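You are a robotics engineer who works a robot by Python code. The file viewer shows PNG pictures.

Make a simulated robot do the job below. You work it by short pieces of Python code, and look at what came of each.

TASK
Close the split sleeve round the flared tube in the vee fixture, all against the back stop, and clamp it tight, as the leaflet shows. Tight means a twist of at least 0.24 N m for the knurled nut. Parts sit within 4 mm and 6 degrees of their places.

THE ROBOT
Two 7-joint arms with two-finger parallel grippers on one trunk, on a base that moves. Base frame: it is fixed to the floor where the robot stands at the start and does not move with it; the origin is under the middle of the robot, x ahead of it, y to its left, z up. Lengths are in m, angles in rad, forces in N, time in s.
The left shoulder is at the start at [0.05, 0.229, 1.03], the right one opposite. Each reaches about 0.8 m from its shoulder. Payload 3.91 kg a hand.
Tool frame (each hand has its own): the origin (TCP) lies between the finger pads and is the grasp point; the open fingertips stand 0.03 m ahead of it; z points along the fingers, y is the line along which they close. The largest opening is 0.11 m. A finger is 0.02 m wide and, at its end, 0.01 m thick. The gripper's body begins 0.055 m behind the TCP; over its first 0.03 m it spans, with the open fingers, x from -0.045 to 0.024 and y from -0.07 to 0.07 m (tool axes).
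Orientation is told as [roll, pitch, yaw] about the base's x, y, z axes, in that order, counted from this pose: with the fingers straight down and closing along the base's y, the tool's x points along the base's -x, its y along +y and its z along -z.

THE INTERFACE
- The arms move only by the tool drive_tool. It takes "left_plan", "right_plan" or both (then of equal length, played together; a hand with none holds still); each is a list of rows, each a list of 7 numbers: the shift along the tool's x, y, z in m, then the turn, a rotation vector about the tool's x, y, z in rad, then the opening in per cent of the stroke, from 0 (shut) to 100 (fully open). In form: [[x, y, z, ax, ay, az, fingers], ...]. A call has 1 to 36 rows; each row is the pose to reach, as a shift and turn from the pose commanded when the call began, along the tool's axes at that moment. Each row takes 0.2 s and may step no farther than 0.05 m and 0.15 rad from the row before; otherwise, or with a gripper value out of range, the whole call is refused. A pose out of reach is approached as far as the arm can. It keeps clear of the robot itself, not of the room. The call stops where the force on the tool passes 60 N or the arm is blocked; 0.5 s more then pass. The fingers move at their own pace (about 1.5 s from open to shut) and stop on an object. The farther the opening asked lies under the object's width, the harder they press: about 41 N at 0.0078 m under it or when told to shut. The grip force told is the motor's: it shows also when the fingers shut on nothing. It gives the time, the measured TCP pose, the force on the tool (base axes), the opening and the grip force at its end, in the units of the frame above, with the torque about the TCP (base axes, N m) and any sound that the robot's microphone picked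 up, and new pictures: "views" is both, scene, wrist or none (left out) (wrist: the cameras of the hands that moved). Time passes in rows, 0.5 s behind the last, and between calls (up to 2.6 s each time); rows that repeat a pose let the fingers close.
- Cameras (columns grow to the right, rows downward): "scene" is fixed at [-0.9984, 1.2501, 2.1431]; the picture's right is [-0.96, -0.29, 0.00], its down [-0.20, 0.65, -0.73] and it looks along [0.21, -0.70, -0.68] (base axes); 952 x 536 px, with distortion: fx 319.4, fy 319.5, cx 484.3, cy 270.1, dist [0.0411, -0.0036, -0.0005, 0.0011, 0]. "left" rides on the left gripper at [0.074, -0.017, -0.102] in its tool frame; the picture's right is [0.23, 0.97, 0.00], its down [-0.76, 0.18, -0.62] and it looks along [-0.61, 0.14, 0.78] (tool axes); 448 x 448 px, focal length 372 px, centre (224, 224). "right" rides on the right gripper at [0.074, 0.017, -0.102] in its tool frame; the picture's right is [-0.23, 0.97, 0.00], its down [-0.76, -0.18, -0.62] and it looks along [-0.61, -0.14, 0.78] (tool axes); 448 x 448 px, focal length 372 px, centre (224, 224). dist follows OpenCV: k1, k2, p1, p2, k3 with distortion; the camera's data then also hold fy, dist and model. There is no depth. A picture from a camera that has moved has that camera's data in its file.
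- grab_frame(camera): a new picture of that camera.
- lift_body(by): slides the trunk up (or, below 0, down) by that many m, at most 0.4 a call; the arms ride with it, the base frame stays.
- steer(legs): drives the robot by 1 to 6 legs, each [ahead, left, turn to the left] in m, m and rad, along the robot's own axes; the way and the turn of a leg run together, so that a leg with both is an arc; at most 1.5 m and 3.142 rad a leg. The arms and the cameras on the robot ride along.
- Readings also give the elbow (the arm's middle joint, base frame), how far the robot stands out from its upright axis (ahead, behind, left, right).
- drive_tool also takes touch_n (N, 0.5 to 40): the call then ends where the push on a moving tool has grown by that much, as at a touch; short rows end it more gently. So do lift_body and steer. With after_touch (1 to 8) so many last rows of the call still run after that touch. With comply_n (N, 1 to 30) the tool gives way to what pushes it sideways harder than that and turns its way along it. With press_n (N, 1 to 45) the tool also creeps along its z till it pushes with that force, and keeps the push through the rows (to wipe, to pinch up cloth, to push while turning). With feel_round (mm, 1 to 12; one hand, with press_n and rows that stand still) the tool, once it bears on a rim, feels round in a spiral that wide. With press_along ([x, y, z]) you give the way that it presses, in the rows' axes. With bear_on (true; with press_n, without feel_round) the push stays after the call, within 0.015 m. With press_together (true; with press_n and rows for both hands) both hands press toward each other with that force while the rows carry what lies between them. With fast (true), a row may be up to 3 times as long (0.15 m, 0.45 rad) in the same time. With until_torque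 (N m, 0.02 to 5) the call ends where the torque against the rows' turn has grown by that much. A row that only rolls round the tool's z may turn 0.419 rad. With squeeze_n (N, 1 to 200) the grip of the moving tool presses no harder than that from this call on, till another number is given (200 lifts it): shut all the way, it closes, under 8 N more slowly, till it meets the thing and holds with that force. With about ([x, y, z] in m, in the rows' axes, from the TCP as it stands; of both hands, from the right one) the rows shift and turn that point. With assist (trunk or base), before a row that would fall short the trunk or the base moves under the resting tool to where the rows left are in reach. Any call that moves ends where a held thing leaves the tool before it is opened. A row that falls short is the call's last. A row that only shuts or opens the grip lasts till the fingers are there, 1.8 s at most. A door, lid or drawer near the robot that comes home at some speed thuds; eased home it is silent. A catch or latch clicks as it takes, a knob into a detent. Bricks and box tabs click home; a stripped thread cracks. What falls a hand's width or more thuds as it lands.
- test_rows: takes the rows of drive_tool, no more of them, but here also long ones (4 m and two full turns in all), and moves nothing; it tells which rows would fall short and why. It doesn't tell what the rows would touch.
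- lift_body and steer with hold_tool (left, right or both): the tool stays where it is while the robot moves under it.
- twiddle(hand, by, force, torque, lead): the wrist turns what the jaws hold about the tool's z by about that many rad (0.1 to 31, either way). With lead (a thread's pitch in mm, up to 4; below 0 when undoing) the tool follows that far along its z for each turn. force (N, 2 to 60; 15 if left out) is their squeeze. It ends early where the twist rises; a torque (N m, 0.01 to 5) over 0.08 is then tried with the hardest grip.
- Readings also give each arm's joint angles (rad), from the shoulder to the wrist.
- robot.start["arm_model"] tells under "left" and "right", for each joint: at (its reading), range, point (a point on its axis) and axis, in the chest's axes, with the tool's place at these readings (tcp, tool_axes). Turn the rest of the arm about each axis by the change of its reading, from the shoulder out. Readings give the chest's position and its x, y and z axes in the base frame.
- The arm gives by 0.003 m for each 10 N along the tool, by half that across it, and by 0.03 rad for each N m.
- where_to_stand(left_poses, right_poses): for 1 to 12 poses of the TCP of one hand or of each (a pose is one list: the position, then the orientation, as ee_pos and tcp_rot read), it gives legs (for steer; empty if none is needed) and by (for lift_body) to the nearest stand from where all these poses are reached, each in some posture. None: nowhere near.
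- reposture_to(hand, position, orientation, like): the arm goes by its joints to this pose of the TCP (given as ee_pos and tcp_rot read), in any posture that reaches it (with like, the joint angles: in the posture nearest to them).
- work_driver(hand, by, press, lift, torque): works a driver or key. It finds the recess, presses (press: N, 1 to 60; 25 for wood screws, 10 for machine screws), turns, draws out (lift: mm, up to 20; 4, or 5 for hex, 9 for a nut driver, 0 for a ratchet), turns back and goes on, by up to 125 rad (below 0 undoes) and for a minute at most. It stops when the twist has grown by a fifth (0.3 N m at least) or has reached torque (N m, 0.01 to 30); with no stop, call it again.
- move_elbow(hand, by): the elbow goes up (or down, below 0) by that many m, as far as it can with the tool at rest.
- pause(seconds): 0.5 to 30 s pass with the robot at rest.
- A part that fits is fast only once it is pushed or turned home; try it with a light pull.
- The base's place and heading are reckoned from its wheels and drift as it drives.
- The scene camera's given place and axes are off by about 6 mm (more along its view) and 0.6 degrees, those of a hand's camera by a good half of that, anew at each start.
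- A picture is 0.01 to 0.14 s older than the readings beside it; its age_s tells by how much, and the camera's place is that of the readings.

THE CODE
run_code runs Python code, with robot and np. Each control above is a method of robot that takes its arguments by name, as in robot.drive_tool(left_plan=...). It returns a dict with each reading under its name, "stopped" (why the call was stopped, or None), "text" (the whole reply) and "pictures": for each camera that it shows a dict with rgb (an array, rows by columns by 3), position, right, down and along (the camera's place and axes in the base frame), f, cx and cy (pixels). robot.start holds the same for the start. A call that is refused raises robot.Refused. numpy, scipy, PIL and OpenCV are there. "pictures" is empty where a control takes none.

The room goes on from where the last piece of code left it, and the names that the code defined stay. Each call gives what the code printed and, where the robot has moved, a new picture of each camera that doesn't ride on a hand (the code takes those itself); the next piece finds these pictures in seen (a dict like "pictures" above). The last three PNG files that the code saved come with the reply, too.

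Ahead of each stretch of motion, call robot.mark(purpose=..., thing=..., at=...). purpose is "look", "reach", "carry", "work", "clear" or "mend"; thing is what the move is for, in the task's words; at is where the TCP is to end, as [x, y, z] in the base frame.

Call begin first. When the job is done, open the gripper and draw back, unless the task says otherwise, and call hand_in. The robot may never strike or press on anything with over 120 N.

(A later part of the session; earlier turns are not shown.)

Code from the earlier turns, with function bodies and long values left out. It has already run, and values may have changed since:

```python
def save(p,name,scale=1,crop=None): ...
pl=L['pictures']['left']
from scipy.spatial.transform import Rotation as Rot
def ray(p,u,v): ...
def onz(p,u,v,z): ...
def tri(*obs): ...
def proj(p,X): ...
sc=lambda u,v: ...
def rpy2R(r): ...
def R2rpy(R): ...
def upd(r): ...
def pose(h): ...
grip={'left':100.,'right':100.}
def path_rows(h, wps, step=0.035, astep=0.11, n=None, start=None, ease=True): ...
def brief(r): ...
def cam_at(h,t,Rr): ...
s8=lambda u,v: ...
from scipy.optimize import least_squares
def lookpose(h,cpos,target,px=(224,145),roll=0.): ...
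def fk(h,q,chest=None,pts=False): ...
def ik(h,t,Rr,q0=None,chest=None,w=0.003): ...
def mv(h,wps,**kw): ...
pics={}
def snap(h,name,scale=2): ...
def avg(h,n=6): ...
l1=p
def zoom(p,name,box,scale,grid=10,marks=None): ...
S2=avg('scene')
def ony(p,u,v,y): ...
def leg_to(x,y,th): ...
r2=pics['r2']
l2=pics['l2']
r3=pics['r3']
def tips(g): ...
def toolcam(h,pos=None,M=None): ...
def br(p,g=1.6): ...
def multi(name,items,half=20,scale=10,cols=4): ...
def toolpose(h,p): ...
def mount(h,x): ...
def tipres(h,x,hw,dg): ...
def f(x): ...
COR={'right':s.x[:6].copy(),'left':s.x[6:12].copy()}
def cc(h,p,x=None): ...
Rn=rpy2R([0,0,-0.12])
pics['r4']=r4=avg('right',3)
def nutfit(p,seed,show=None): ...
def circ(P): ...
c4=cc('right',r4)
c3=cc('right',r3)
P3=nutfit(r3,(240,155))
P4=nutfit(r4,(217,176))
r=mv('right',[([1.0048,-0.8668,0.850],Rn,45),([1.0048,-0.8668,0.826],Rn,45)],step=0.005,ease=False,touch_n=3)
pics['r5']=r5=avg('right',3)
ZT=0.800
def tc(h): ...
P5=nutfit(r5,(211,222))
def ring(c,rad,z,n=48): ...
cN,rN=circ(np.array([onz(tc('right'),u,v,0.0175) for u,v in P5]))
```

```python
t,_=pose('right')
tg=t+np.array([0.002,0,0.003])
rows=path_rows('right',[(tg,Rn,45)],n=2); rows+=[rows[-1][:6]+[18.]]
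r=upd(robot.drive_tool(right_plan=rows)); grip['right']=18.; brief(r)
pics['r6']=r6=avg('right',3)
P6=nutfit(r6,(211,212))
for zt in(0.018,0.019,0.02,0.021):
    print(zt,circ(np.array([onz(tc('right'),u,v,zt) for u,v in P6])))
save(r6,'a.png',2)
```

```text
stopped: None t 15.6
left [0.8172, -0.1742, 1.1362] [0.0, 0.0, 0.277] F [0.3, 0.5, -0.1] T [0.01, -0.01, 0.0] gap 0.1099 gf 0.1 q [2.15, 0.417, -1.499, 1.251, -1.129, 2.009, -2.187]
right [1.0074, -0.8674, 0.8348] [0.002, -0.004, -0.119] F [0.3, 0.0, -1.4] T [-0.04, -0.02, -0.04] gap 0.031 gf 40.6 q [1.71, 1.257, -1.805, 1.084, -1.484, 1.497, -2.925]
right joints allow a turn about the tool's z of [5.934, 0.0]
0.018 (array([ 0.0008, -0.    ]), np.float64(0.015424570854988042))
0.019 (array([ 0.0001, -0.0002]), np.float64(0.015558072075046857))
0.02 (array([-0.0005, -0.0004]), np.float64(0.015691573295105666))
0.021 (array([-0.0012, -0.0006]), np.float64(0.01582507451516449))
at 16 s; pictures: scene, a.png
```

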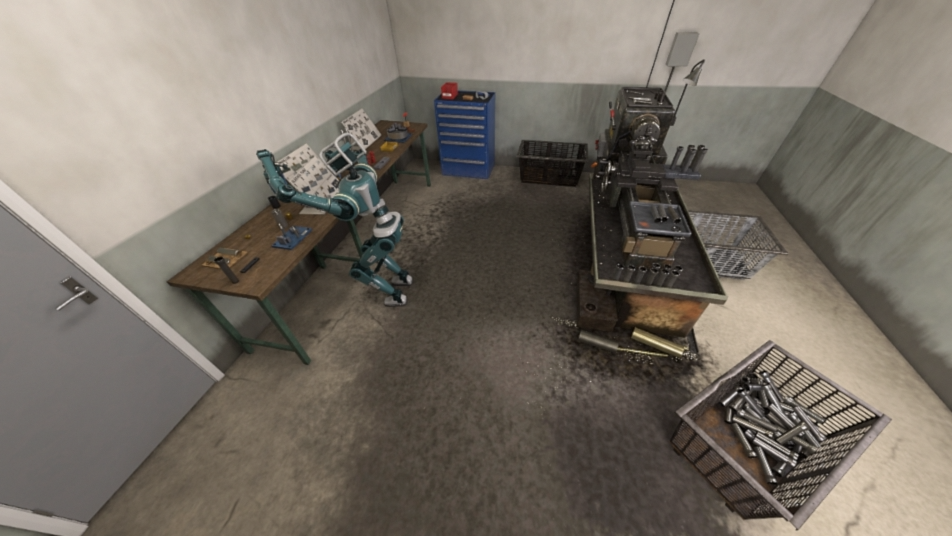

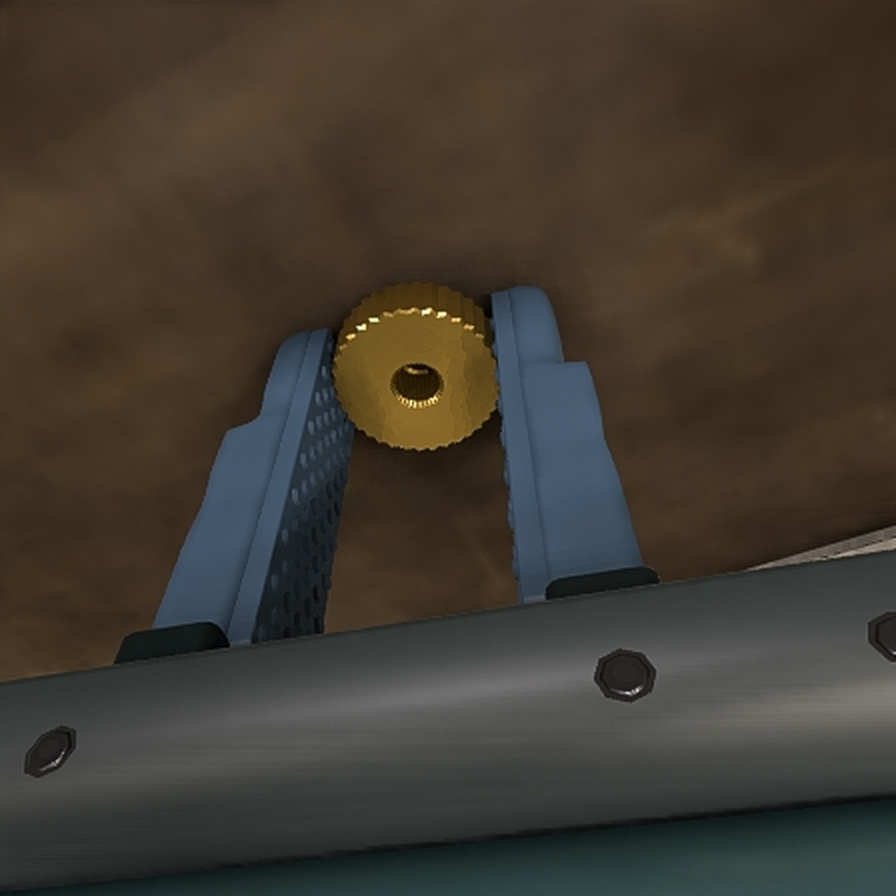

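```python
c1=cc('left',l1); c2=cc('left',l2); c0=cc('left',pl)
zoom(br(l2,1.3),'a.png',(200,0,448,160),6)
for n,a,b in [('studN',(70,44),(400,23.5)),('boltFR',(17.5,104.5),(229,61.5)),('boltFL',(189.8,128),(379.5,130.5)),('nut1',(148.5,264),(257,252))]:
    print(n,tri((c1,*a),(c2,*b)))
print('nut1',onz(c1,148.5,264,0.815),onz(c2,257,252,0.815))
print('tube',onz(c1,446,165,ZT),onz(c0,316,281,ZT))
print('upper',onz(c1,268,243,ZT+0.04),onz(c1,250,296,ZT+0.04),onz(c2,336,302,ZT+0.035),'lower',onz(c1,329,249,ZT+0.035),onz(c1,304,303,ZT+0.035))
print('strap',onz(c1,306.3,159,ZT+.01),onz(c1,377.7,166.5,ZT+.01))
print('edge',onz(c0,100,141,ZT),onz(c0,300,168,ZT))
for ch in([0.46,-0.06,1.03],[0.46,0.0,1.03]):
  print(ch)
  for n,t,rp in [('lower',[1.03,0.275,0.855],[0,0,0.05]),('nut1',[1.08,0.014,0.835],[0,0,0.3]),('strap',[0.845,0.237,0.832],[0,0,1.65]),('fix',[0.78,-0.03,0.89],[0,0,1.65]),('fixS',[0.78,-0.055,0.92],[0,0,0.08]),('studN',[0.73,-0.055,0.93],[0,0,1.0]),
               ('tube90',[0.82,0.35,0.90],[0,-1.5,1.57]),('tube60',[0.805,0.353,0.90],[0,-1.5,1.05]),('tube30',[0.795,0.365,0.90],[0,-1.5,0.5])]:
    q0=np.array([1.7,0.4,-1.75,1.5,-1.45,1.4,-1.0])
    q,e1,e2=ik('left',np.array(t),rpy2R(rp),q0,chest=ch); print(n,np.round(q,2),round(e1,4),round(e2,3),fk('left',q,ch,True)[2][3])
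```

```text
studN (array([ 0.7335, -0.066 ,  0.9262]), [0.0017223483198988677, 0.0017223483198986254])
boltFR (array([ 0.8403, -0.1526,  0.8346]), [0.0007686955882127183, 0.0007686955882125402])
boltFL (array([0.8213, 0.0379, 0.8349]), [0.0017775173093870188, 0.001777517309386885])
nut1 (array([1.0519, 0.0165, 0.8356]), [0.001113188136819329, 0.0011131881368194802])
nut1 [1.0745 0.0159 0.815 ] [1.066  0.0272 0.815 ]
tube [0.8098 0.3823 0.8   ] [0.8127 0.3748 0.8   ]
upper [0.9664 0.1787 0.84  ] [1.0826 0.1854 0.84  ] [1.0819 0.1919 0.835 ] lower [0.9605 0.2711 0.835 ] [1.0837 0.2799 0.835 ]
strap [0.8408 0.1933 0.81  ] [0.8291 0.2886 0.81  ]
edge [0.6321 0.0046 0.8   ] [0.6095 0.269  0.8   ]
[0.46, -0.06, 1.03]
lower [ 1.7   0.77 -1.75  1.17 -1.45  1.53 -2.7 ] 0.0001 0.0 [0.745  0.3704 1.0563]
nut1 [ 1.61  0.05 -1.72  0.66 -1.43  1.51 -2.25] 0.0002 0.0 [0.8205 0.1656 1.0395]
strap [ 1.75  1.21 -1.81  2.09 -1.55  1.48 -0.62] 0.0 0.0 [0.6366 0.452  1.0487]
fix [ 1.93  0.38 -1.73  2.1  -1.3   1.39  0.17] 0.0001 0.0 [0.7877 0.2665 1.1294]
fixS [ 1.84  0.31 -1.55  2.01 -1.3   1.55 -1.36] 0.0 0.0 [0.8002 0.245  1.1107]
studN [ 1.98  0.29 -1.59  2.15 -1.18  1.44 -0.32] 0.0 0.0 [0.7876 0.2385 1.1507]
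tube90 [ 2.08  0.61 -2.57  2.01 -1.9   2.01 -0.36] 0.0466 0.215 [0.7449 0.3381 1.1427]
tube60 [ 2.13  1.19 -2.57  2.42 -2.86  2.01 -0.92] 0.0404 0.148 [0.6251 0.4528 1.0817]
tube30 [ 2.1   0.98 -2.57  2.51 -2.86  2.   -0.87] 0.0886 0.297 [0.6749 0.4206 1.1076]
[0.46, 0.0, 1.03]
lower [ 1.7   0.68 -1.74  1.22 -1.45  1.52 -2.56] 0.0001 0.0 [0.7613 0.4094 1.0581]
nut1 [ 1.59 -0.2  -1.72  0.33 -1.42  1.54 -2.32] 0.0006 0.001 [0.8098 0.1478 1.032 ]
strap [ 1.76  1.04 -1.82  2.11 -1.53  1.45 -0.43] 0.0 0.0 [0.6813 0.4866 1.0579]
fix [ 1.92  0.18 -1.72  1.94 -1.28  1.38  0.22] 0.0 0.0 [0.8011 0.2654 1.132 ]
fixS [ 1.83  0.11 -1.55  1.85 -1.3   1.55 -1.33] 0.0 0.0 [0.8094 0.2442 1.1114]
studN [ 1.97  0.09 -1.58  1.97 -1.19  1.45 -0.29] 0.0 0.0 [0.7963 0.2367 1.1503]
tube90 [ 2.13  0.32 -2.57  2.11 -1.56  2.01 -0.11] 0.0296 0.143 [0.7707 0.3163 1.1745]
tube60 [ 2.23  0.33 -2.57  2.46 -1.9   2.01 -0.13] 0.0488 0.135 [0.7552 0.3206 1.1972]
tube30 [ 2.06  0.85 -2.57  2.51 -2.86  2.01 -0.77] 0.0768 0.205 [0.707  0.4537 1.1148]
at 16 s; pictures: a.png
```

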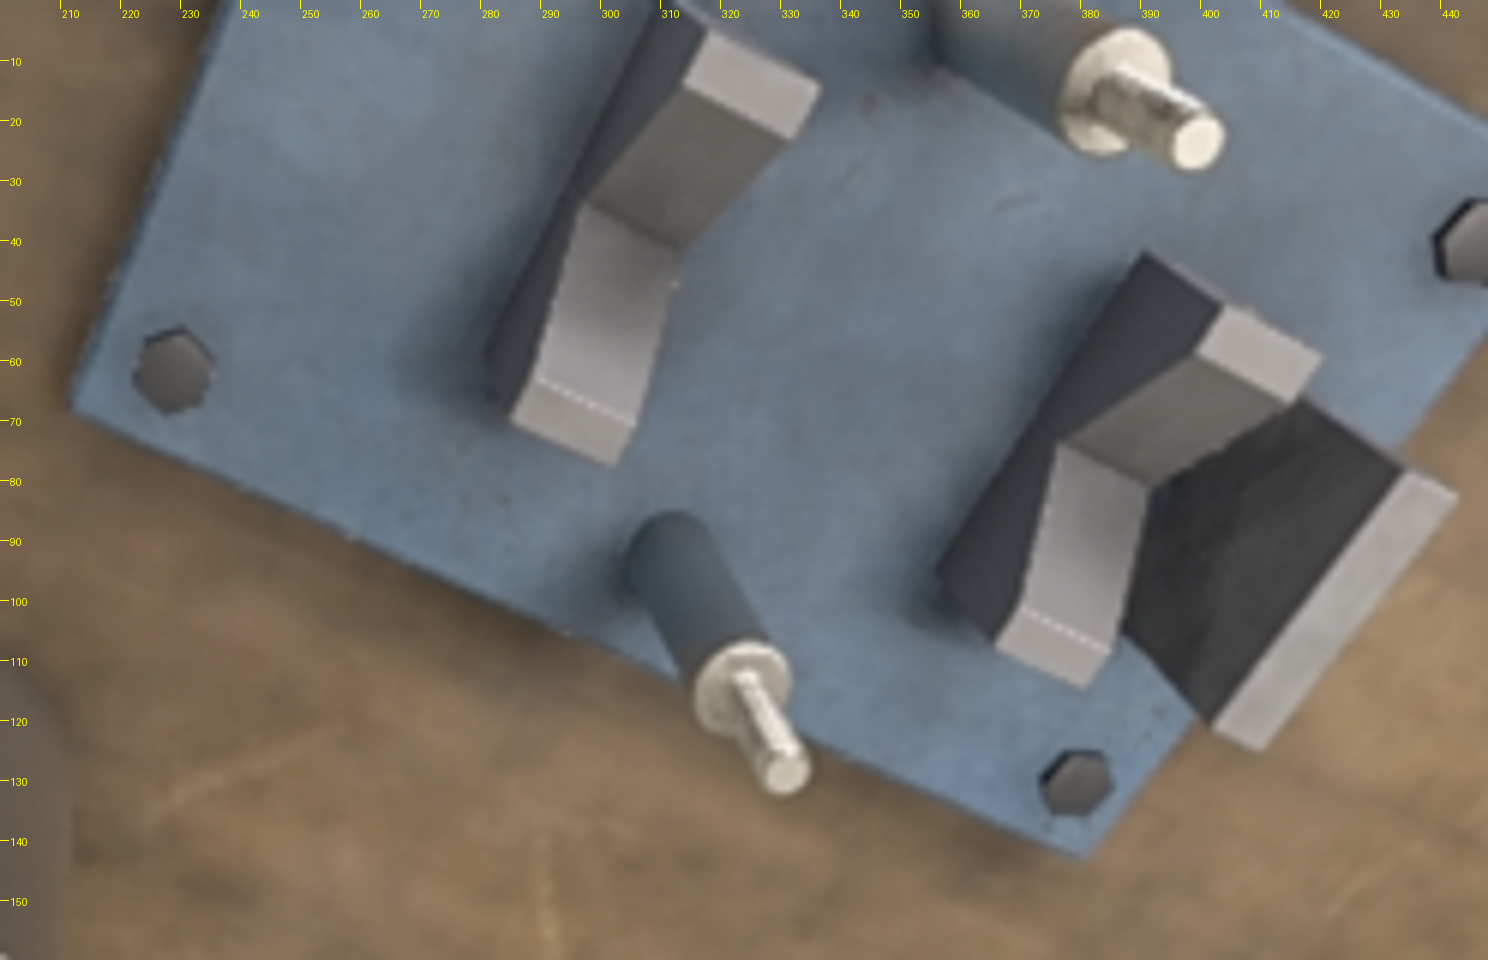

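```python
def follow(h,q,p0,Ra,p1,Rb,chest,n=12):
    worst=0
    for k in range(1,n+1):
        f=k/n; R=Ra@Rot.from_rotvec(f*Rot.from_matrix(Ra.T@Rb).as_rotvec()).as_matrix()
        q,e1,e2=ik(h,p0+f*(p1-p0),R,q,chest=chest,w=0.002); worst=max(worst,e1+0.3*e2)
    return q,worst
tubeP=np.array([0.812,0.378,0.90])
for ch in([0.46,-0.06,1.03],[0.44,-0.10,1.03]):
  print(ch)
  qf,_,_=ik('left',np.array([0.78,-0.03,1.0]),rpy2R([0,0,1.65]),np.array([1.93,0.38,-1.73,2.1,-1.3,1.39,0.17]),chest=ch)
  for pit in(-1.57,-1.35):
    for az in(-1.2,-0.9,-0.6,-0.3,0,1.57,2.0):
        Rt=rpy2R([0,pit,az]); t=tubeP-0.026*Rt[:,2]
        q,wst=follow('left',qf,np.array([0.78,-0.03,1.0]),rpy2R([0,0,1.65]),t,Rt,ch,n=8)
        print(pit,az,np.round(q,2),round(wst,4),fk('left',q,ch,True)[2][3])
```

```text
[0.46, -0.06, 1.03]
-1.57 -1.2 [ 2.97  2.48 -1.91  2.28 -0.97  1.6  -3.  ] 0.3949 [0.4762 0.3742 0.7992]
-1.57 -0.9 [ 1.06  1.89 -1.67  1.7  -2.78 -1.22 -2.21] 0.1109 [0.4402 0.4694 1.0673]
-1.57 -0.6 [ 1.21  2.05 -1.83  1.95 -2.62 -0.89 -2.38] 0.1153 [0.39   0.4527 1.0698]
-1.57 -0.3 [ 1.75  2.31 -2.12  2.18 -2.86 -0.43 -2.25] 0.1388 [0.3191 0.41   0.9856]
-1.57 0 [ 2.02  2.53 -2.27  2.39 -2.86 -0.   -2.41] 0.1286 [0.2961 0.3605 0.9114]
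-1.57 1.57 [ 2.06  0.6  -2.57  2.   -1.91  2.01 -0.35] 0.141 [0.7489 0.3348 1.139 ]
-1.57 2.0 [ 1.96  0.56 -2.57  1.73 -1.62  2.01 -0.25] 0.1526 [0.764  0.3256 1.1164]
-1.35 -1.2 [ 2.97  2.35 -1.97  2.31 -1.03  1.66 -3.  ] 0.382 [0.4822 0.4025 0.8271]
-1.35 -0.9 [ 0.73  1.98 -1.34  1.76 -2.86 -1.1  -2.13] 0.0841 [0.4426 0.4611 1.1112]
-1.35 -0.6 [ 0.89  2.12 -1.51  2.01 -2.67 -0.78 -2.26] 0.0943 [0.3991 0.4442 1.122 ]
-1.35 -0.3 [ 1.15  2.23 -1.7   2.24 -2.42 -0.39 -2.48] 0.113 [0.351  0.427  1.0982]
-1.35 0 [ 1.79  2.39 -2.03  2.46 -2.55  0.19 -2.49] 0.1172 [0.3022 0.3932 0.9748]
-1.35 1.57 [ 2.16  0.68 -2.57  2.12 -1.87  2.01 -0.35] 0.0709 [0.7244 0.3565 1.154 ]
-1.35 2.0 [ 2.08  0.62 -2.57  1.82 -1.57  2.01 -0.25] 0.0838 [0.7443 0.3402 1.1408]
[0.44, -0.1, 1.03]
-1.57 -1.2 [ 2.97  2.44 -1.92  2.18 -0.99  1.59 -3.  ] 0.4239 [0.458  0.3444 0.8085]
-1.57 -0.9 [ 1.04  1.8  -1.62  1.49 -2.79 -1.32 -2.15] 0.0713 [0.4454 0.4354 1.0549]
-1.57 -0.6 [ 1.21  1.97 -1.8   1.76 -2.65 -0.97 -2.29] 0.0843 [0.3923 0.4222 1.0616]
-1.57 -0.3 [ 1.69  2.19 -2.07  2.02 -2.75 -0.52 -2.28] 0.0949 [0.327  0.3918 1.0013]
-1.57 0 [ 2.03  2.41 -2.23  2.25 -2.86 -0.06 -2.32] 0.0998 [0.2977 0.3474 0.9214]
-1.57 1.57 [ 2.01  0.82 -2.57  1.88 -2.28  2.01 -0.6 ] 0.1217 [0.6952 0.3491 1.107 ]
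-1.57 2.0 [ 1.9   0.66 -2.57  1.52 -1.87  2.01 -0.51] 0.1406 [0.733  0.3112 1.095 ]
-1.35 -1.2 [ 2.97  2.31 -1.98  2.22 -1.05  1.66 -3.  ] 0.4147 [0.4638 0.3698 0.8356]
-1.35 -0.9 [ 0.62  1.9  -1.23  1.55 -2.86 -1.21 -2.09] 0.0471 [0.4484 0.4288 1.0998]
-1.35 -0.6 [ 0.85  2.04 -1.46  1.82 -2.71 -0.86 -2.17] 0.0582 [0.3999 0.4149 1.1115]
-1.35 -0.3 [ 1.    2.15 -1.59  2.08 -2.39 -0.5  -2.44] 0.0718 [0.3621 0.4    1.1116]
-1.35 0 [ 1.7   2.28 -1.96  2.3  -2.53  0.09 -2.43] 0.0766 [0.3048 0.3763 0.9977]
-1.35 1.57 [ 2.13  0.87 -2.57  2.02 -2.14  2.01 -0.57] 0.061 [0.6754 0.3584 1.1274]
-1.35 2.0 [ 2.04  0.71 -2.57  1.67 -1.76  2.01 -0.45] 0.0781 [0.7133 0.3232 1.1244]
at 16 s; pictures: none, as the robot has not moved
```

```python
robot.mark(purpose='carry',thing='second knurled nut',at=[0.76,-0.42,1.10])
wps=[([1.0,-0.872,0.92],Rn,18),([0.93,-0.85,1.03],rpy2R([0,0,0]),18),([0.80,-0.675,1.10],rpy2R([0,0,0.28]),18)]
print(robot.test_rows(right_plan=path_rows('right',wps))['text'])
r=mv('right',wps)
if r['stopped'] is None:
    lg=leg_to(0.455,-0.08,0.0); print(lg)
    r=upd(robot.steer(legs=[lg])); brief(r); print(r['robot x, y, heading'],r['chest position'])
    pics['l3']=l3=avg('left',3); pics['r7']=r7=avg('right',3)
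    save(l3,'l3.png',2); save(r7,'r7.png',2)
```

```text
every row is in reach
stopped: None t 18.8
left [0.8172, -0.1744, 1.1362] [0.0, 0.0, 0.277] F [-0.3, 0.0, 0.3] T [0.01, 0.0, -0.01] gap 0.1099 gf 0.0 q [2.15, 0.417, -1.499, 1.253, -1.129, 2.007, -2.187]
right [0.8026, -0.6752, 1.0987] [0.0, 0.003, 0.276] F [0.4, -0.9, -1.4] T [-0.01, 0.0, -0.01] gap 0.0309 gf 41.8 q [2.859, 1.19, -2.187, 1.904, -0.956, 2.005, -2.433]
right joints allow a turn about the tool's z of [5.411, -0.524]
[0.09699210176535576, 0.3366918157558287, -0.28]
stopped: None t 22.2
left [0.9212, 0.031, 1.1357] [0.0, 0.0, -0.002] F [0.6, -0.7, -0.4] T [-0.02, 0.01, 0.0] gap 0.1099 gf 0.1 q [2.15, 0.417, -1.499, 1.253, -1.129, 2.007, -2.187]
right [0.7693, -0.4471, 1.0987] [0.0, 0.003, -0.004] F [1.3, -0.5, -2.1] T [0.01, 0.02, -0.02] gap 0.0309 gf 40.6 q [2.857, 1.19, -2.187, 1.902, -0.958, 2.005, -2.435]
[0.4583, -0.097, -0.004] [0.4579, -0.0977, 1.0307]
at 22 s; pictures: scene, l3.png, r7.png
```

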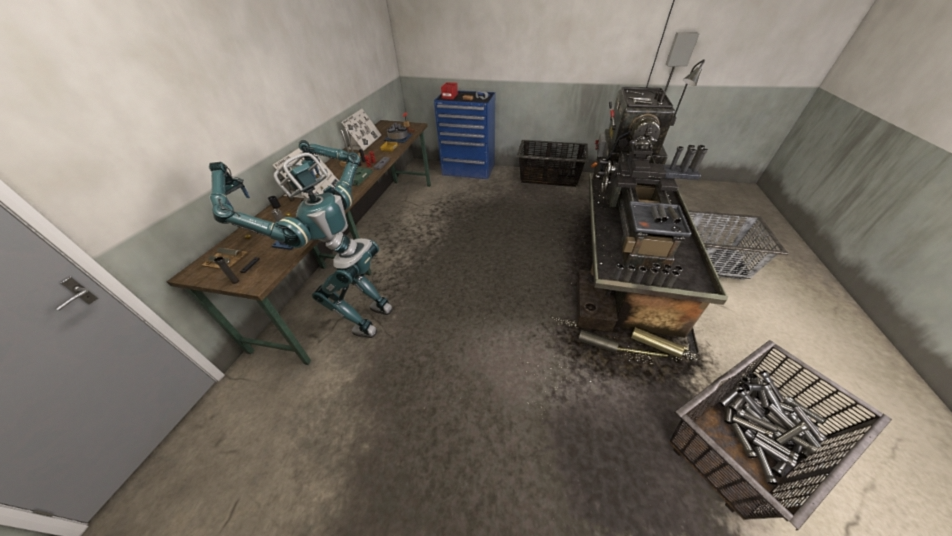

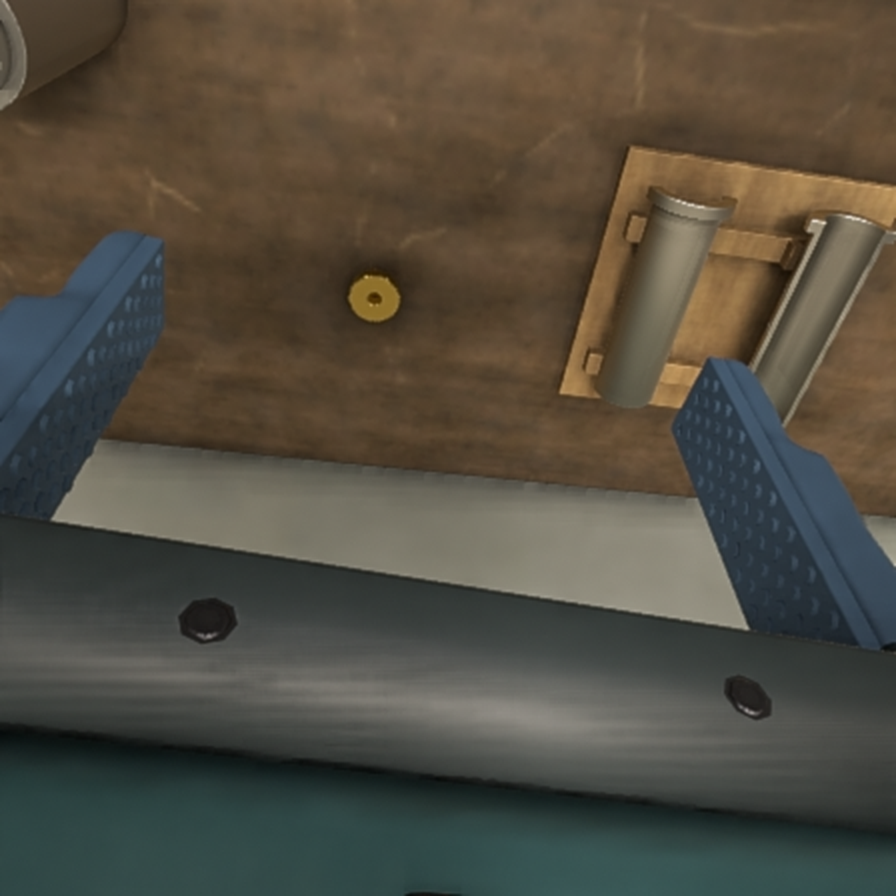

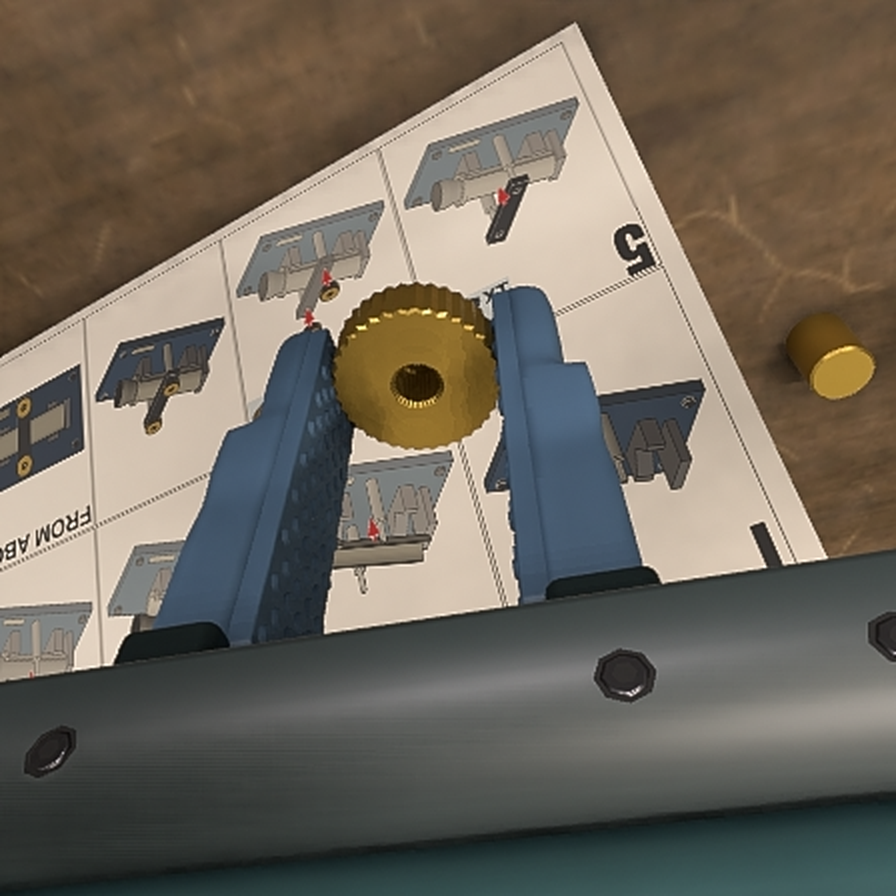

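```python
cl3=cc('left',l3)
zoom(br(l3,1.3),'a.png',(270,60,448,230),8)
print('nut1',onz(cl3,187.3,149.3,0.815),onz(c1,148.5,264,0.815))
print('tray NR',onz(cl3,315.5,73.7,0.808),onz(c1,244.3,217.7,0.808),onz(cl3,280,196.5,0.808),onz(c2,309.5,294,0.808))
print('lower',onz(cl3,425,114,0.835),onz(cl3,385,190,0.835))
print('edge',onz(cl3,60,221,0.8),onz(cl3,340,247,0.8))
```

```text
nut1 [1.0667 0.0181 0.815 ] [1.0745 0.0159 0.815 ]
tray NR [0.9456 0.1422 0.808 ] [0.9537 0.1413 0.808 ] [1.1125 0.1563 0.808 ] [1.1103 0.1645 0.808 ]
lower [0.9524 0.2701 0.835 ] [1.0551 0.2761 0.835 ]
edge [ 1.2348 -0.1477  0.8   ] [1.1876 0.282  0.8   ]
at 22 s; pictures: a.png
```

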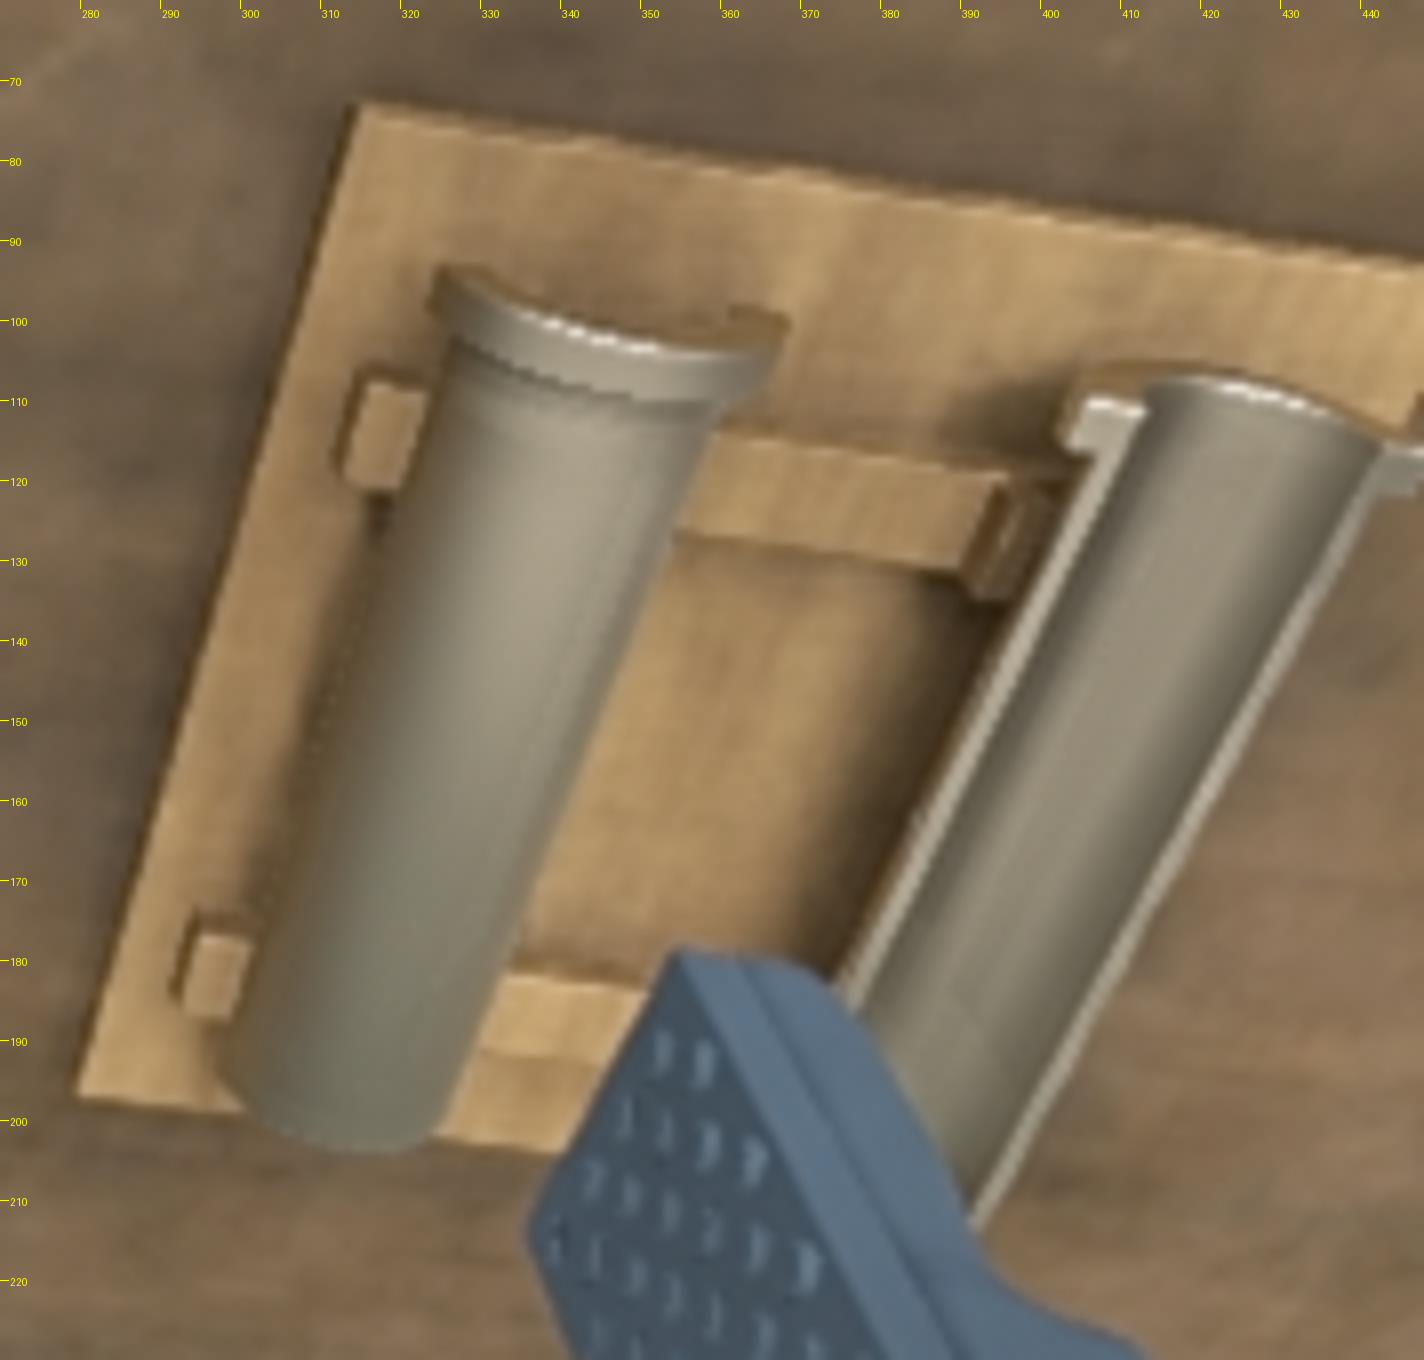

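```python
o,d=ray(S2,219,259.5); b=onz(S2,235,281,0.77); s_=np.dot(b[:2]-o[:2],d[:2])/np.dot(d[:2],d[:2]); print('tube height',(o+s_*d)[2]-0.77)
ch=[0.458,-0.098,1.10]
for pit in(-1.57,-1.4):
    for az in(-0.6,-0.3,0):
        Rt=rpy2R([0,pit,az]); t=tubeP-0.026*Rt[:,2]
        q,e1,e2=ik('left',t,Rt,np.array([1.2,2.05,-1.8,1.95,-2.6,-0.8,-2.3]),chest=ch)
        print(pit,az,np.round(q,2),round(e1+e2,4),fk('left',q,ch,True)[2][3])
robot.mark(purpose='reach',thing='lower sleeve half',at=[1.02,0.274,0.855])
r=upd(robot.lift_body(by=0.07)); brief(r)
wps=[([0.985,0.272,0.96],rpy2R([0,0,0.058]),62)]
print(robot.test_rows(left_plan=path_rows('left',wps))['text'])
r=mv('left',wps); print(r['left_elbow'],r['chest position'])
pics['l4']=l4=avg('left',3); save(l4,'l4.png',2)
```

```text
tube height 0.1684943192122592
-1.57 -0.6 [ 1.23  1.87 -2.04  1.68 -2.53 -1.08 -2.52] 0.0001 [0.4357 0.4327 1.1162]
-1.57 -0.3 [ 1.48  2.04 -2.24  1.92 -2.32 -0.77 -2.77] 0.0002 [0.3814 0.4147 1.0986]
-1.57 0 [ 2.07  2.48 -2.44  2.13 -2.67 -0.23 -2.69] 0.0003 [0.308  0.3321 0.9734]
-1.4 -0.6 [ 1.15  1.94 -1.88  1.75 -2.7  -0.91 -2.36] 0.0001 [0.4198 0.427  1.1328]
-1.4 -0.3 [ 1.37  2.09 -2.06  2.   -2.46 -0.56 -2.6 ] 0.0002 [0.3708 0.4091 1.1178]
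-1.4 0 [ 1.93  2.4  -2.32  2.21 -2.73 -0.05 -2.51] 0.0004 [0.3087 0.3515 1.0098]
stopped: None t 23.6
left [0.9215, 0.0315, 1.2052] [0.0, 0.0, -0.002] F [-0.5, 0.1, -0.3] T [0.02, 0.04, 0.05] gap 0.1099 gf 0.1 q [2.152, 0.417, -1.503, 1.253, -1.127, 2.005, -2.187]
right [0.7702, -0.448, 1.1674] [0.002, 0.003, -0.004] F [-0.8, 0.6, -1.5] T [-0.02, 0.0, 0.03] gap 0.0309 gf 41.1 q [2.861, 1.19, -2.19, 1.901, -0.958, 2.005, -2.436]
every row is in reach
stopped: None t 26.1
left [0.9844, 0.2718, 0.9623] [-0.005, 0.002, 0.059] F [0.1, -1.0, -0.1] T [-0.01, 0.02, -0.01] gap 0.0682 gf 0.0 q [1.859, 0.939, -1.861, 1.363, -1.391, 1.553, -2.683]
right [0.77, -0.4466, 1.1685] [0.0, 0.003, -0.004] F [0.0, -0.4, -2.1] T [0.01, 0.0, 0.0] gap 0.0309 gf 41.0 q [2.859, 1.194, -2.192, 1.906, -0.96, 2.004, -2.435]
left joints allow a turn about the tool's z of [0.175, -5.76]
[0.7013, 0.3709, 1.1547] [0.4583, -0.0951, 1.1026]
at 26 s; pictures: scene, l4.png
```

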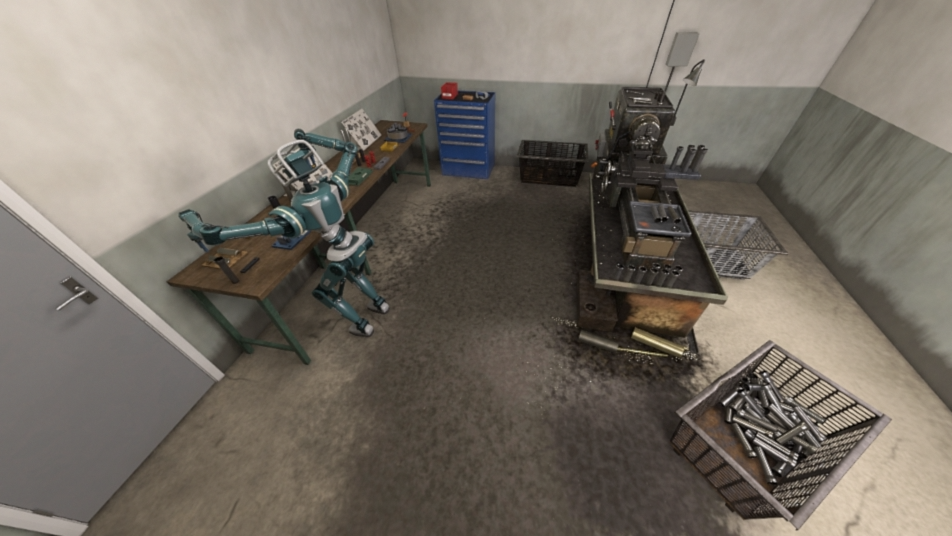

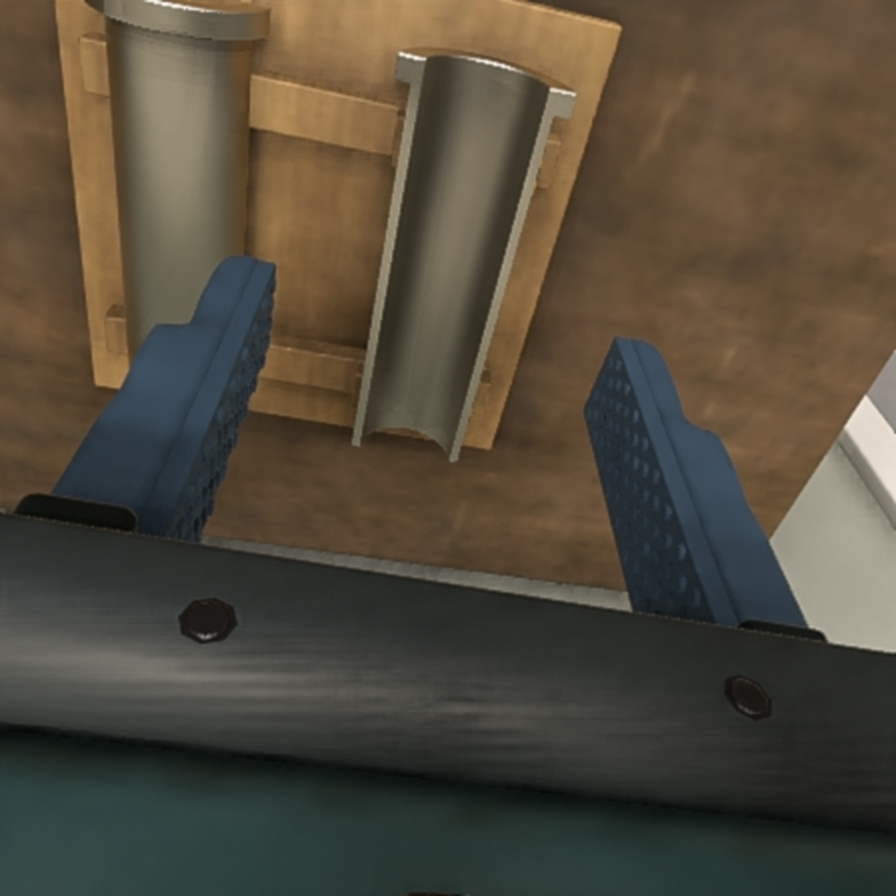

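```python
cl4=cc('left',l4); b4=br(l4,1.3)
ml=proj(tc('left'),tips(0.0682+0.0008)*[0.97,1,1])
multi('a.png',[(b4,(207,35)),(b4,(279,50)),(b4,(180,215)),(b4,(226,222)),(b4,(305,18)),(b4,(245,220)),(b4,(52,190)),(b4,(130,14))]+[(b4,m,[m]) for m in ml])
```

```text
at 26 s; pictures: a.png
```

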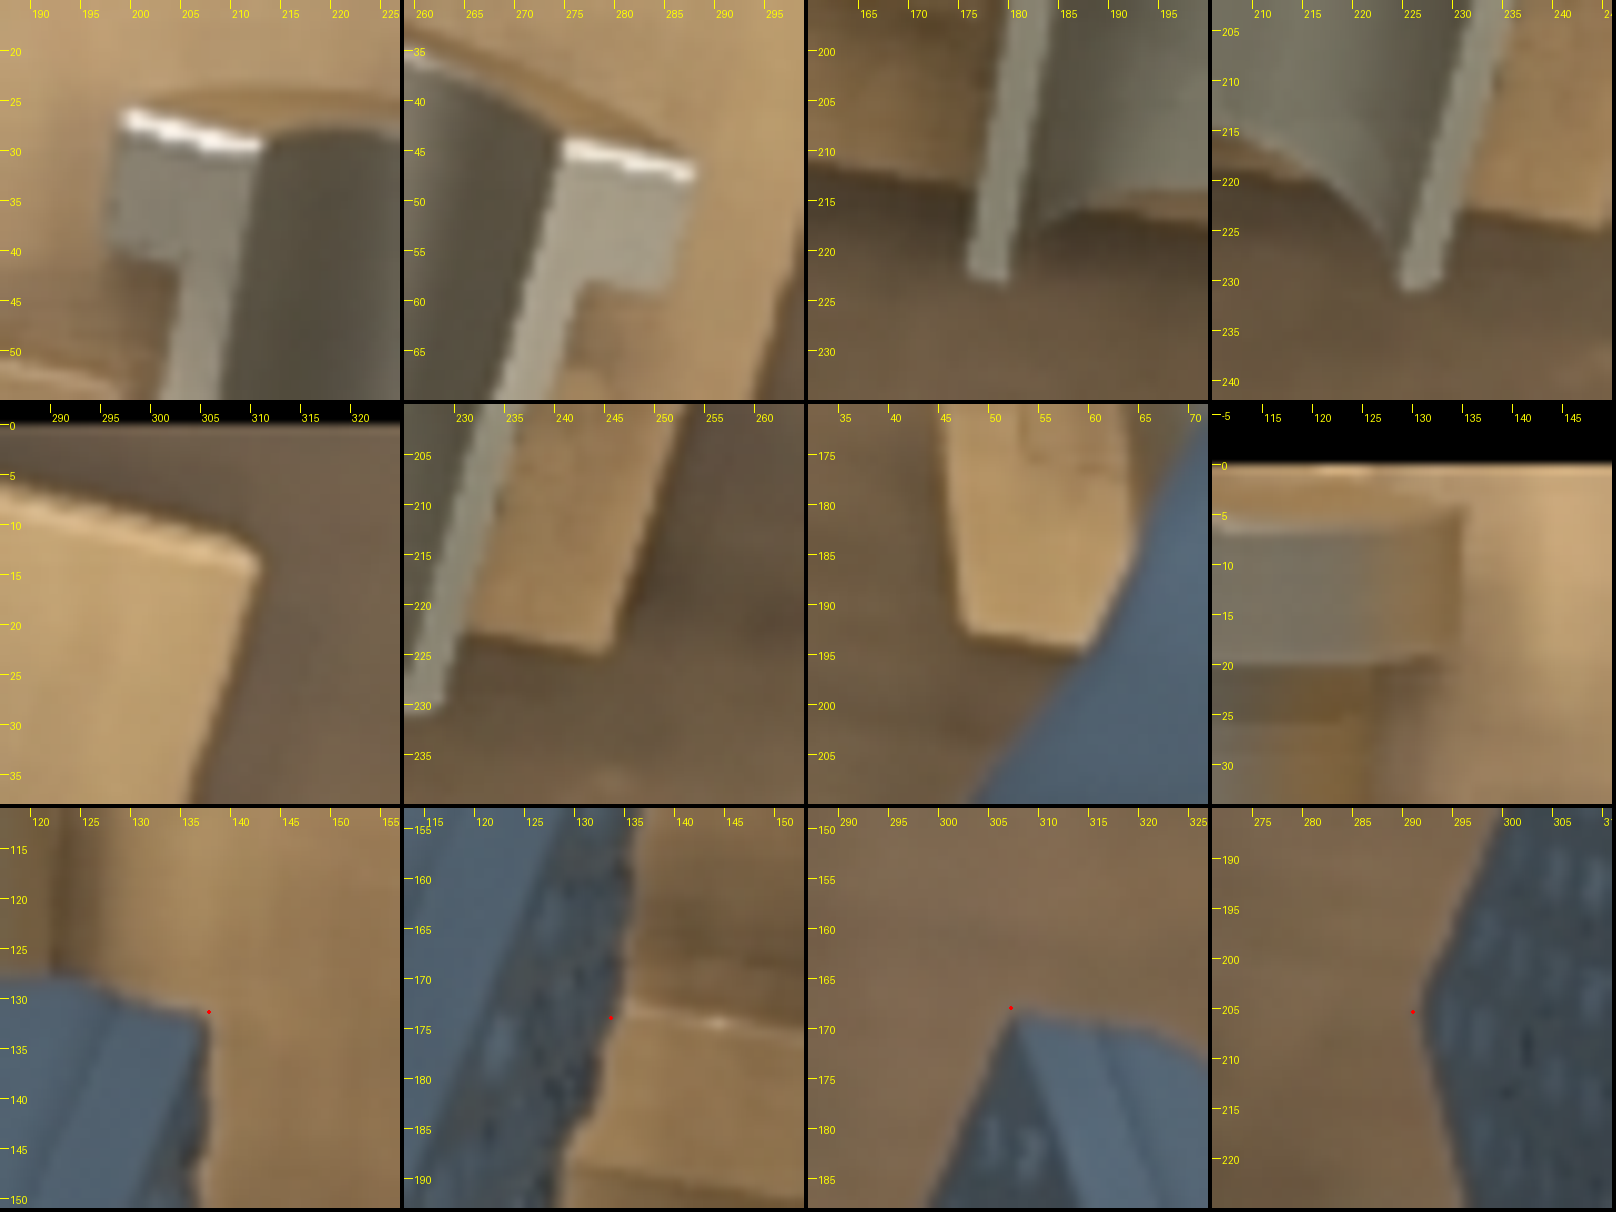

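```python
for a,b in [((405.3,109.5),(199.3,25.7)),((413.3,110.7),(213.3,28.8)),((406.3,116.3),(205,41.5)),((443,115.5),(275,43.7)),((441.3,121.5),(276.7,58.3)),((279.7,196.8),(47.7,192.7)),((368.7,100),(135.5,4.3))]:
    print(tri((cl3,*a),(cl4,*b)))
for z in(0.838,0.842):
    P=np.array([onz(cl4,u,v,z) for u,v in[(199.3,25.7),(288.3,46.5),(213.3,28.8),(275,43.7),(205,41.5),(276.7,58.3),(175.8,222.7),(229,231.3)]])
    print(P, np.linalg.norm(P[0]-P[1]),np.linalg.norm(P[2]-P[3]),np.linalg.norm(P[4]-P[5]),np.linalg.norm(P[6]-P[7]))
    a=(P[0]+P[1])/2;b=(P[6]+P[7])/2; print(a,b,np.linalg.norm(b-a),np.arctan2(*(b-a)[[1,0]]))
# fixture model: frame at the stop's inner face, a = toward far side, b = toward the flare
def FX(par,a,b,z):
    x,y,th=par[:3]; ea=np.array([np.cos(th),np.sin(th),0]); eb=np.array([np.sin(th),-np.cos(th),0])
    return np.array([x,y,0])+a*ea+b*eb+np.array([0,0,z])
names=dict(zp=0.812,pa=0.07,pb0=-0.04,pb1=0.19,zs=0.885,sa=0.025,st=0.01,v1=0.012,v2=0.10,vw=0.018,va=0.03,vi=0.022,zv=0.86,zvb=0.838,sb=0.075,ta=0.048,zt=0.925,zw=0.895,ba=0.057,bb0=-0.025,bb1=0.175,zb=0.817)
keys=list(names)
def pts(d):
    g=type('o',(),d)
    return dict(pNL=(-g.pa,g.pb0,g.zp),pFL=(g.pa,g.pb0,g.zp),pFR=(g.pa,g.pb1,g.zp),
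      bNL=(-g.ba,g.bb0,g.zb),bFL=(g.ba,g.bb0,g.zb),bFR=(g.ba,g.bb1,g.zb),
      sNi=(-g.sa,0,g.zs),sFi=(g.sa,0,g.zs),sNo=(-g.sa,-g.st,g.zs),sFo=(g.sa,-g.st,g.zs),sNb=(-g.sa,0,g.zp),sNob=(-g.sa,-g.st,g.zp),
      tN=(-g.ta,g.sb,g.zt),tF=(g.ta,g.sb,g.zt),wN=(-g.ta,g.sb,g.zw),wF=(g.ta,g.sb,g.zw),
      **{f'v{k}{s}{n}':(a,b0+(g.vw if s=='r' else 0),z) for k,b0 in((1,g.v1),(2,g.v2)) for s in'lr' for n,(a,z) in dict(N=(-g.va,g.zv),n=(-g.vi,g.zv),c=(0,g.zvb),f=(g.vi,g.zv),F=(g.va,g.zv),B=(-g.va,g.zp),G=(g.va,g.zp)).items()})
OB={'l1':dict(pNL=(215,15.5),pFL=(201.3,139.7),pFR=(8,113.3),bNL=(199.6,28.7),bFL=(189.8,128.2),bFR=(17.3,105),sNi=(173.3,74.6),sNo=(184.3,75.8),sFi=(170.2,121.7),sFo=(180.8,123),sNb=(178.5,57.3),sNob=(188.7,59),
   tN=(70,43.8),wN=(81.5,34.6),wF=(89.9,134.8),v1rN=(142,55),v1lN=(162.3,57.8),v1rn=(141.8,63.8),v1ln=(162.2,66.8),v1rc=(145.2,79.6),v1lc=(163.5,82),v1rF=(141.1,115.6),v1lF=(160,118),v1rB=(148.3,45.2),v1lB=(166.7,48),
   v2rN=(38.6,39.4),v2lN=(59.8,42),v2rn=(39.5,48),v2ln=(60.8,51),v2rc=(51.6,65.8),v2lc=(70.2,68.2),v2rF=(47.2,102.6),v2lF=(66.8,105),v2rB=(53,30.3)),
 'l2':dict(pFL=(380.8,143),pFR=(211.5,68.3),bFL=(379.3,130.3),bFR=(228.8,61.8),sNi=(434.5,77.7),sNo=(442.8,82.5),sFi=(401.7,121.3),sFo=(409.7,125.2),tN=(399.3,23.8),tF=(330.8,128.4),wN=(385.7,15.3),wF=(323.7,114.8),
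   v1rN=(403.9,50.4),v1lN=(420.3,59.3),v1rn=(399,58.7),v1ln=(415,67.2),v1rc=(376.2,73.7),v1lc=(391.3,81.2),v1rF=(365.7,107.5),v1lF=(380.8,114.8),v1rB=(390.7,41.7),v2rN=(318,4.6),v2lN=(336.7,14.5),v2rn=(313.6,13.8),v2ln=(331.8,23.3),v2rc=(296.6,33.7),v2lc=(313.6,41.6),v2rF=(285,70),v2lF=(302.3,77.5))}
def fitfix():
    def f(x):
        d=dict(zip(keys,x[6:])); P=pts(d); res=[]
        for nm,par,c in(('l1',x[:3],c1),('l2',x[3:6],c2)):
            for k,uv in OB[nm].items(): res+=list(proj(c,FX(par,*P[k]))[0]-np.array(uv))
        return np.r_[res,(d['zp']-0.812)/0.0005]
    s=least_squares(f,np.r_[0.78,0.02,0.09,0.78,0.02,0.09,list(names.values())]); return s
s=fitfix(); FD=dict(zip(keys,s.x[6:])); print(s.x[:6],{k:round(float(v),4) for k,v in FD.items()},np.sqrt(np.mean(s.fun**2)),np.abs(s.fun).max())
```

```text
(array([0.9548, 0.2505, 0.8271]), [5.377993981453378e-05, 5.3779939814742225e-05])
(array([0.9534, 0.2585, 0.8296]), [5.784590163907953e-05, 5.7845901639106976e-05])
(array([0.9618, 0.2557, 0.8271]), [6.255825464176097e-06, 6.255825464218991e-06])
(array([0.951 , 0.2953, 0.8284]), [8.492735245850956e-05, 8.49273524586675e-05])
(array([0.9588, 0.2999, 0.825 ]), [8.231590148865695e-06, 8.231590149100843e-06])
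(array([1.1183, 0.1586, 0.8017]), [0.0011176377731016809, 0.0011176377731016926])
(array([0.9576, 0.2115, 0.8131]), [0.0003622076415470042, 0.0003622076415469065])
[[0.9526 0.2506 0.838 ]
 [0.9484 0.3013 0.838 ]
 [0.9519 0.2583 0.838 ]
 [0.9492 0.2936 0.838 ]
 [0.9594 0.2556 0.838 ]
 [0.9561 0.2974 0.838 ]
 [1.0908 0.2671 0.838 ]
 [1.087  0.3091 0.838 ]] 0.050881302508594094 0.035341045384772264 0.04187314217434447 0.04219869361308195
[0.9505 0.2759 0.838 ] [1.0889 0.2881 0.838 ] 0.1389006036659559 0.08765162126772864
[[0.9519 0.2506 0.842 ]
 [0.9477 0.3004 0.842 ]
 [0.9512 0.2582 0.842 ]
 [0.9485 0.2928 0.842 ]
 [0.9585 0.2556 0.842 ]
 [0.9553 0.2966 0.842 ]
 [1.0876 0.2668 0.842 ]
 [1.0839 0.3081 0.842 ]] 0.04998410814830086 0.03471787370789295 0.04113478947591987 0.041454600438285506
[0.9498 0.2755 0.842 ] [1.0857 0.2875 0.842 ] 0.13645135743784748 0.0876516212677291
[0.7799 0.0148 0.0899 0.7707 0.0248 0.1046] {'zp': 0.812, 'pa': 0.0691, 'pb0': -0.0336, 'pb1': 0.1965, 'zs': 0.8715, 'sa': 0.0238, 'st': 0.0107, 'v1': 0.0132, 'v2': 0.1116, 'vw': 0.0199, 'va': 0.031, 'vi': 0.023, 'zv': 0.8513, 'zvb': 0.8279, 'sb': 0.0811, 'ta': 0.048, 'zt': 0.9117, 'zw': 0.8792, 'ba': 0.0552, 'bb0': -0.0191, 'bb1': 0.1821, 'zb': 0.8143} 0.29550691591329176 0.8301636028086818
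at 26 s; pictures: none, as the robot has not moved
```

```python
Rl=rpy2R([0,0,0.0877]); e=np.array([np.cos(0.0877),np.sin(0.0877),0])
endL=np.array([1.091,0.2885,0]); g=endL-0.055*e
wps=[([g[0]-0.004,g[1],0.90],Rl,60),([g[0],g[1],0.852],Rl,58)]
print(robot.test_rows(left_plan=path_rows('left',wps))['text'])
r=mv('left',wps,step=0.02); print(r['left_elbow'])
pics['l5']=l5=avg('left',3); save(l5,'l5.png',2)
```

```text
every row is in reach
stopped: None t 27.9
left [1.0375, 0.284, 0.8507] [0.005, -0.006, 0.085] F [0.0, 0.0, -0.8] T [-0.01, -0.01, 0.01] gap 0.0636 gf 0.0 q [1.632, 0.754, -1.922, 1.012, -1.372, 1.332, -2.826]
right [0.77, -0.4466, 1.1685] [0.0, 0.003, -0.004] F [0.3, 0.3, -1.5] T [-0.01, -0.04, 0.0] gap 0.0309 gf 40.5 q [2.862, 1.187, -2.189, 1.895, -0.955, 2.007, -2.438]
left joints allow a turn about the tool's z of [0.175, -5.934]
[0.751, 0.3287, 1.1079]
at 28 s; pictures: scene, l5.png
```

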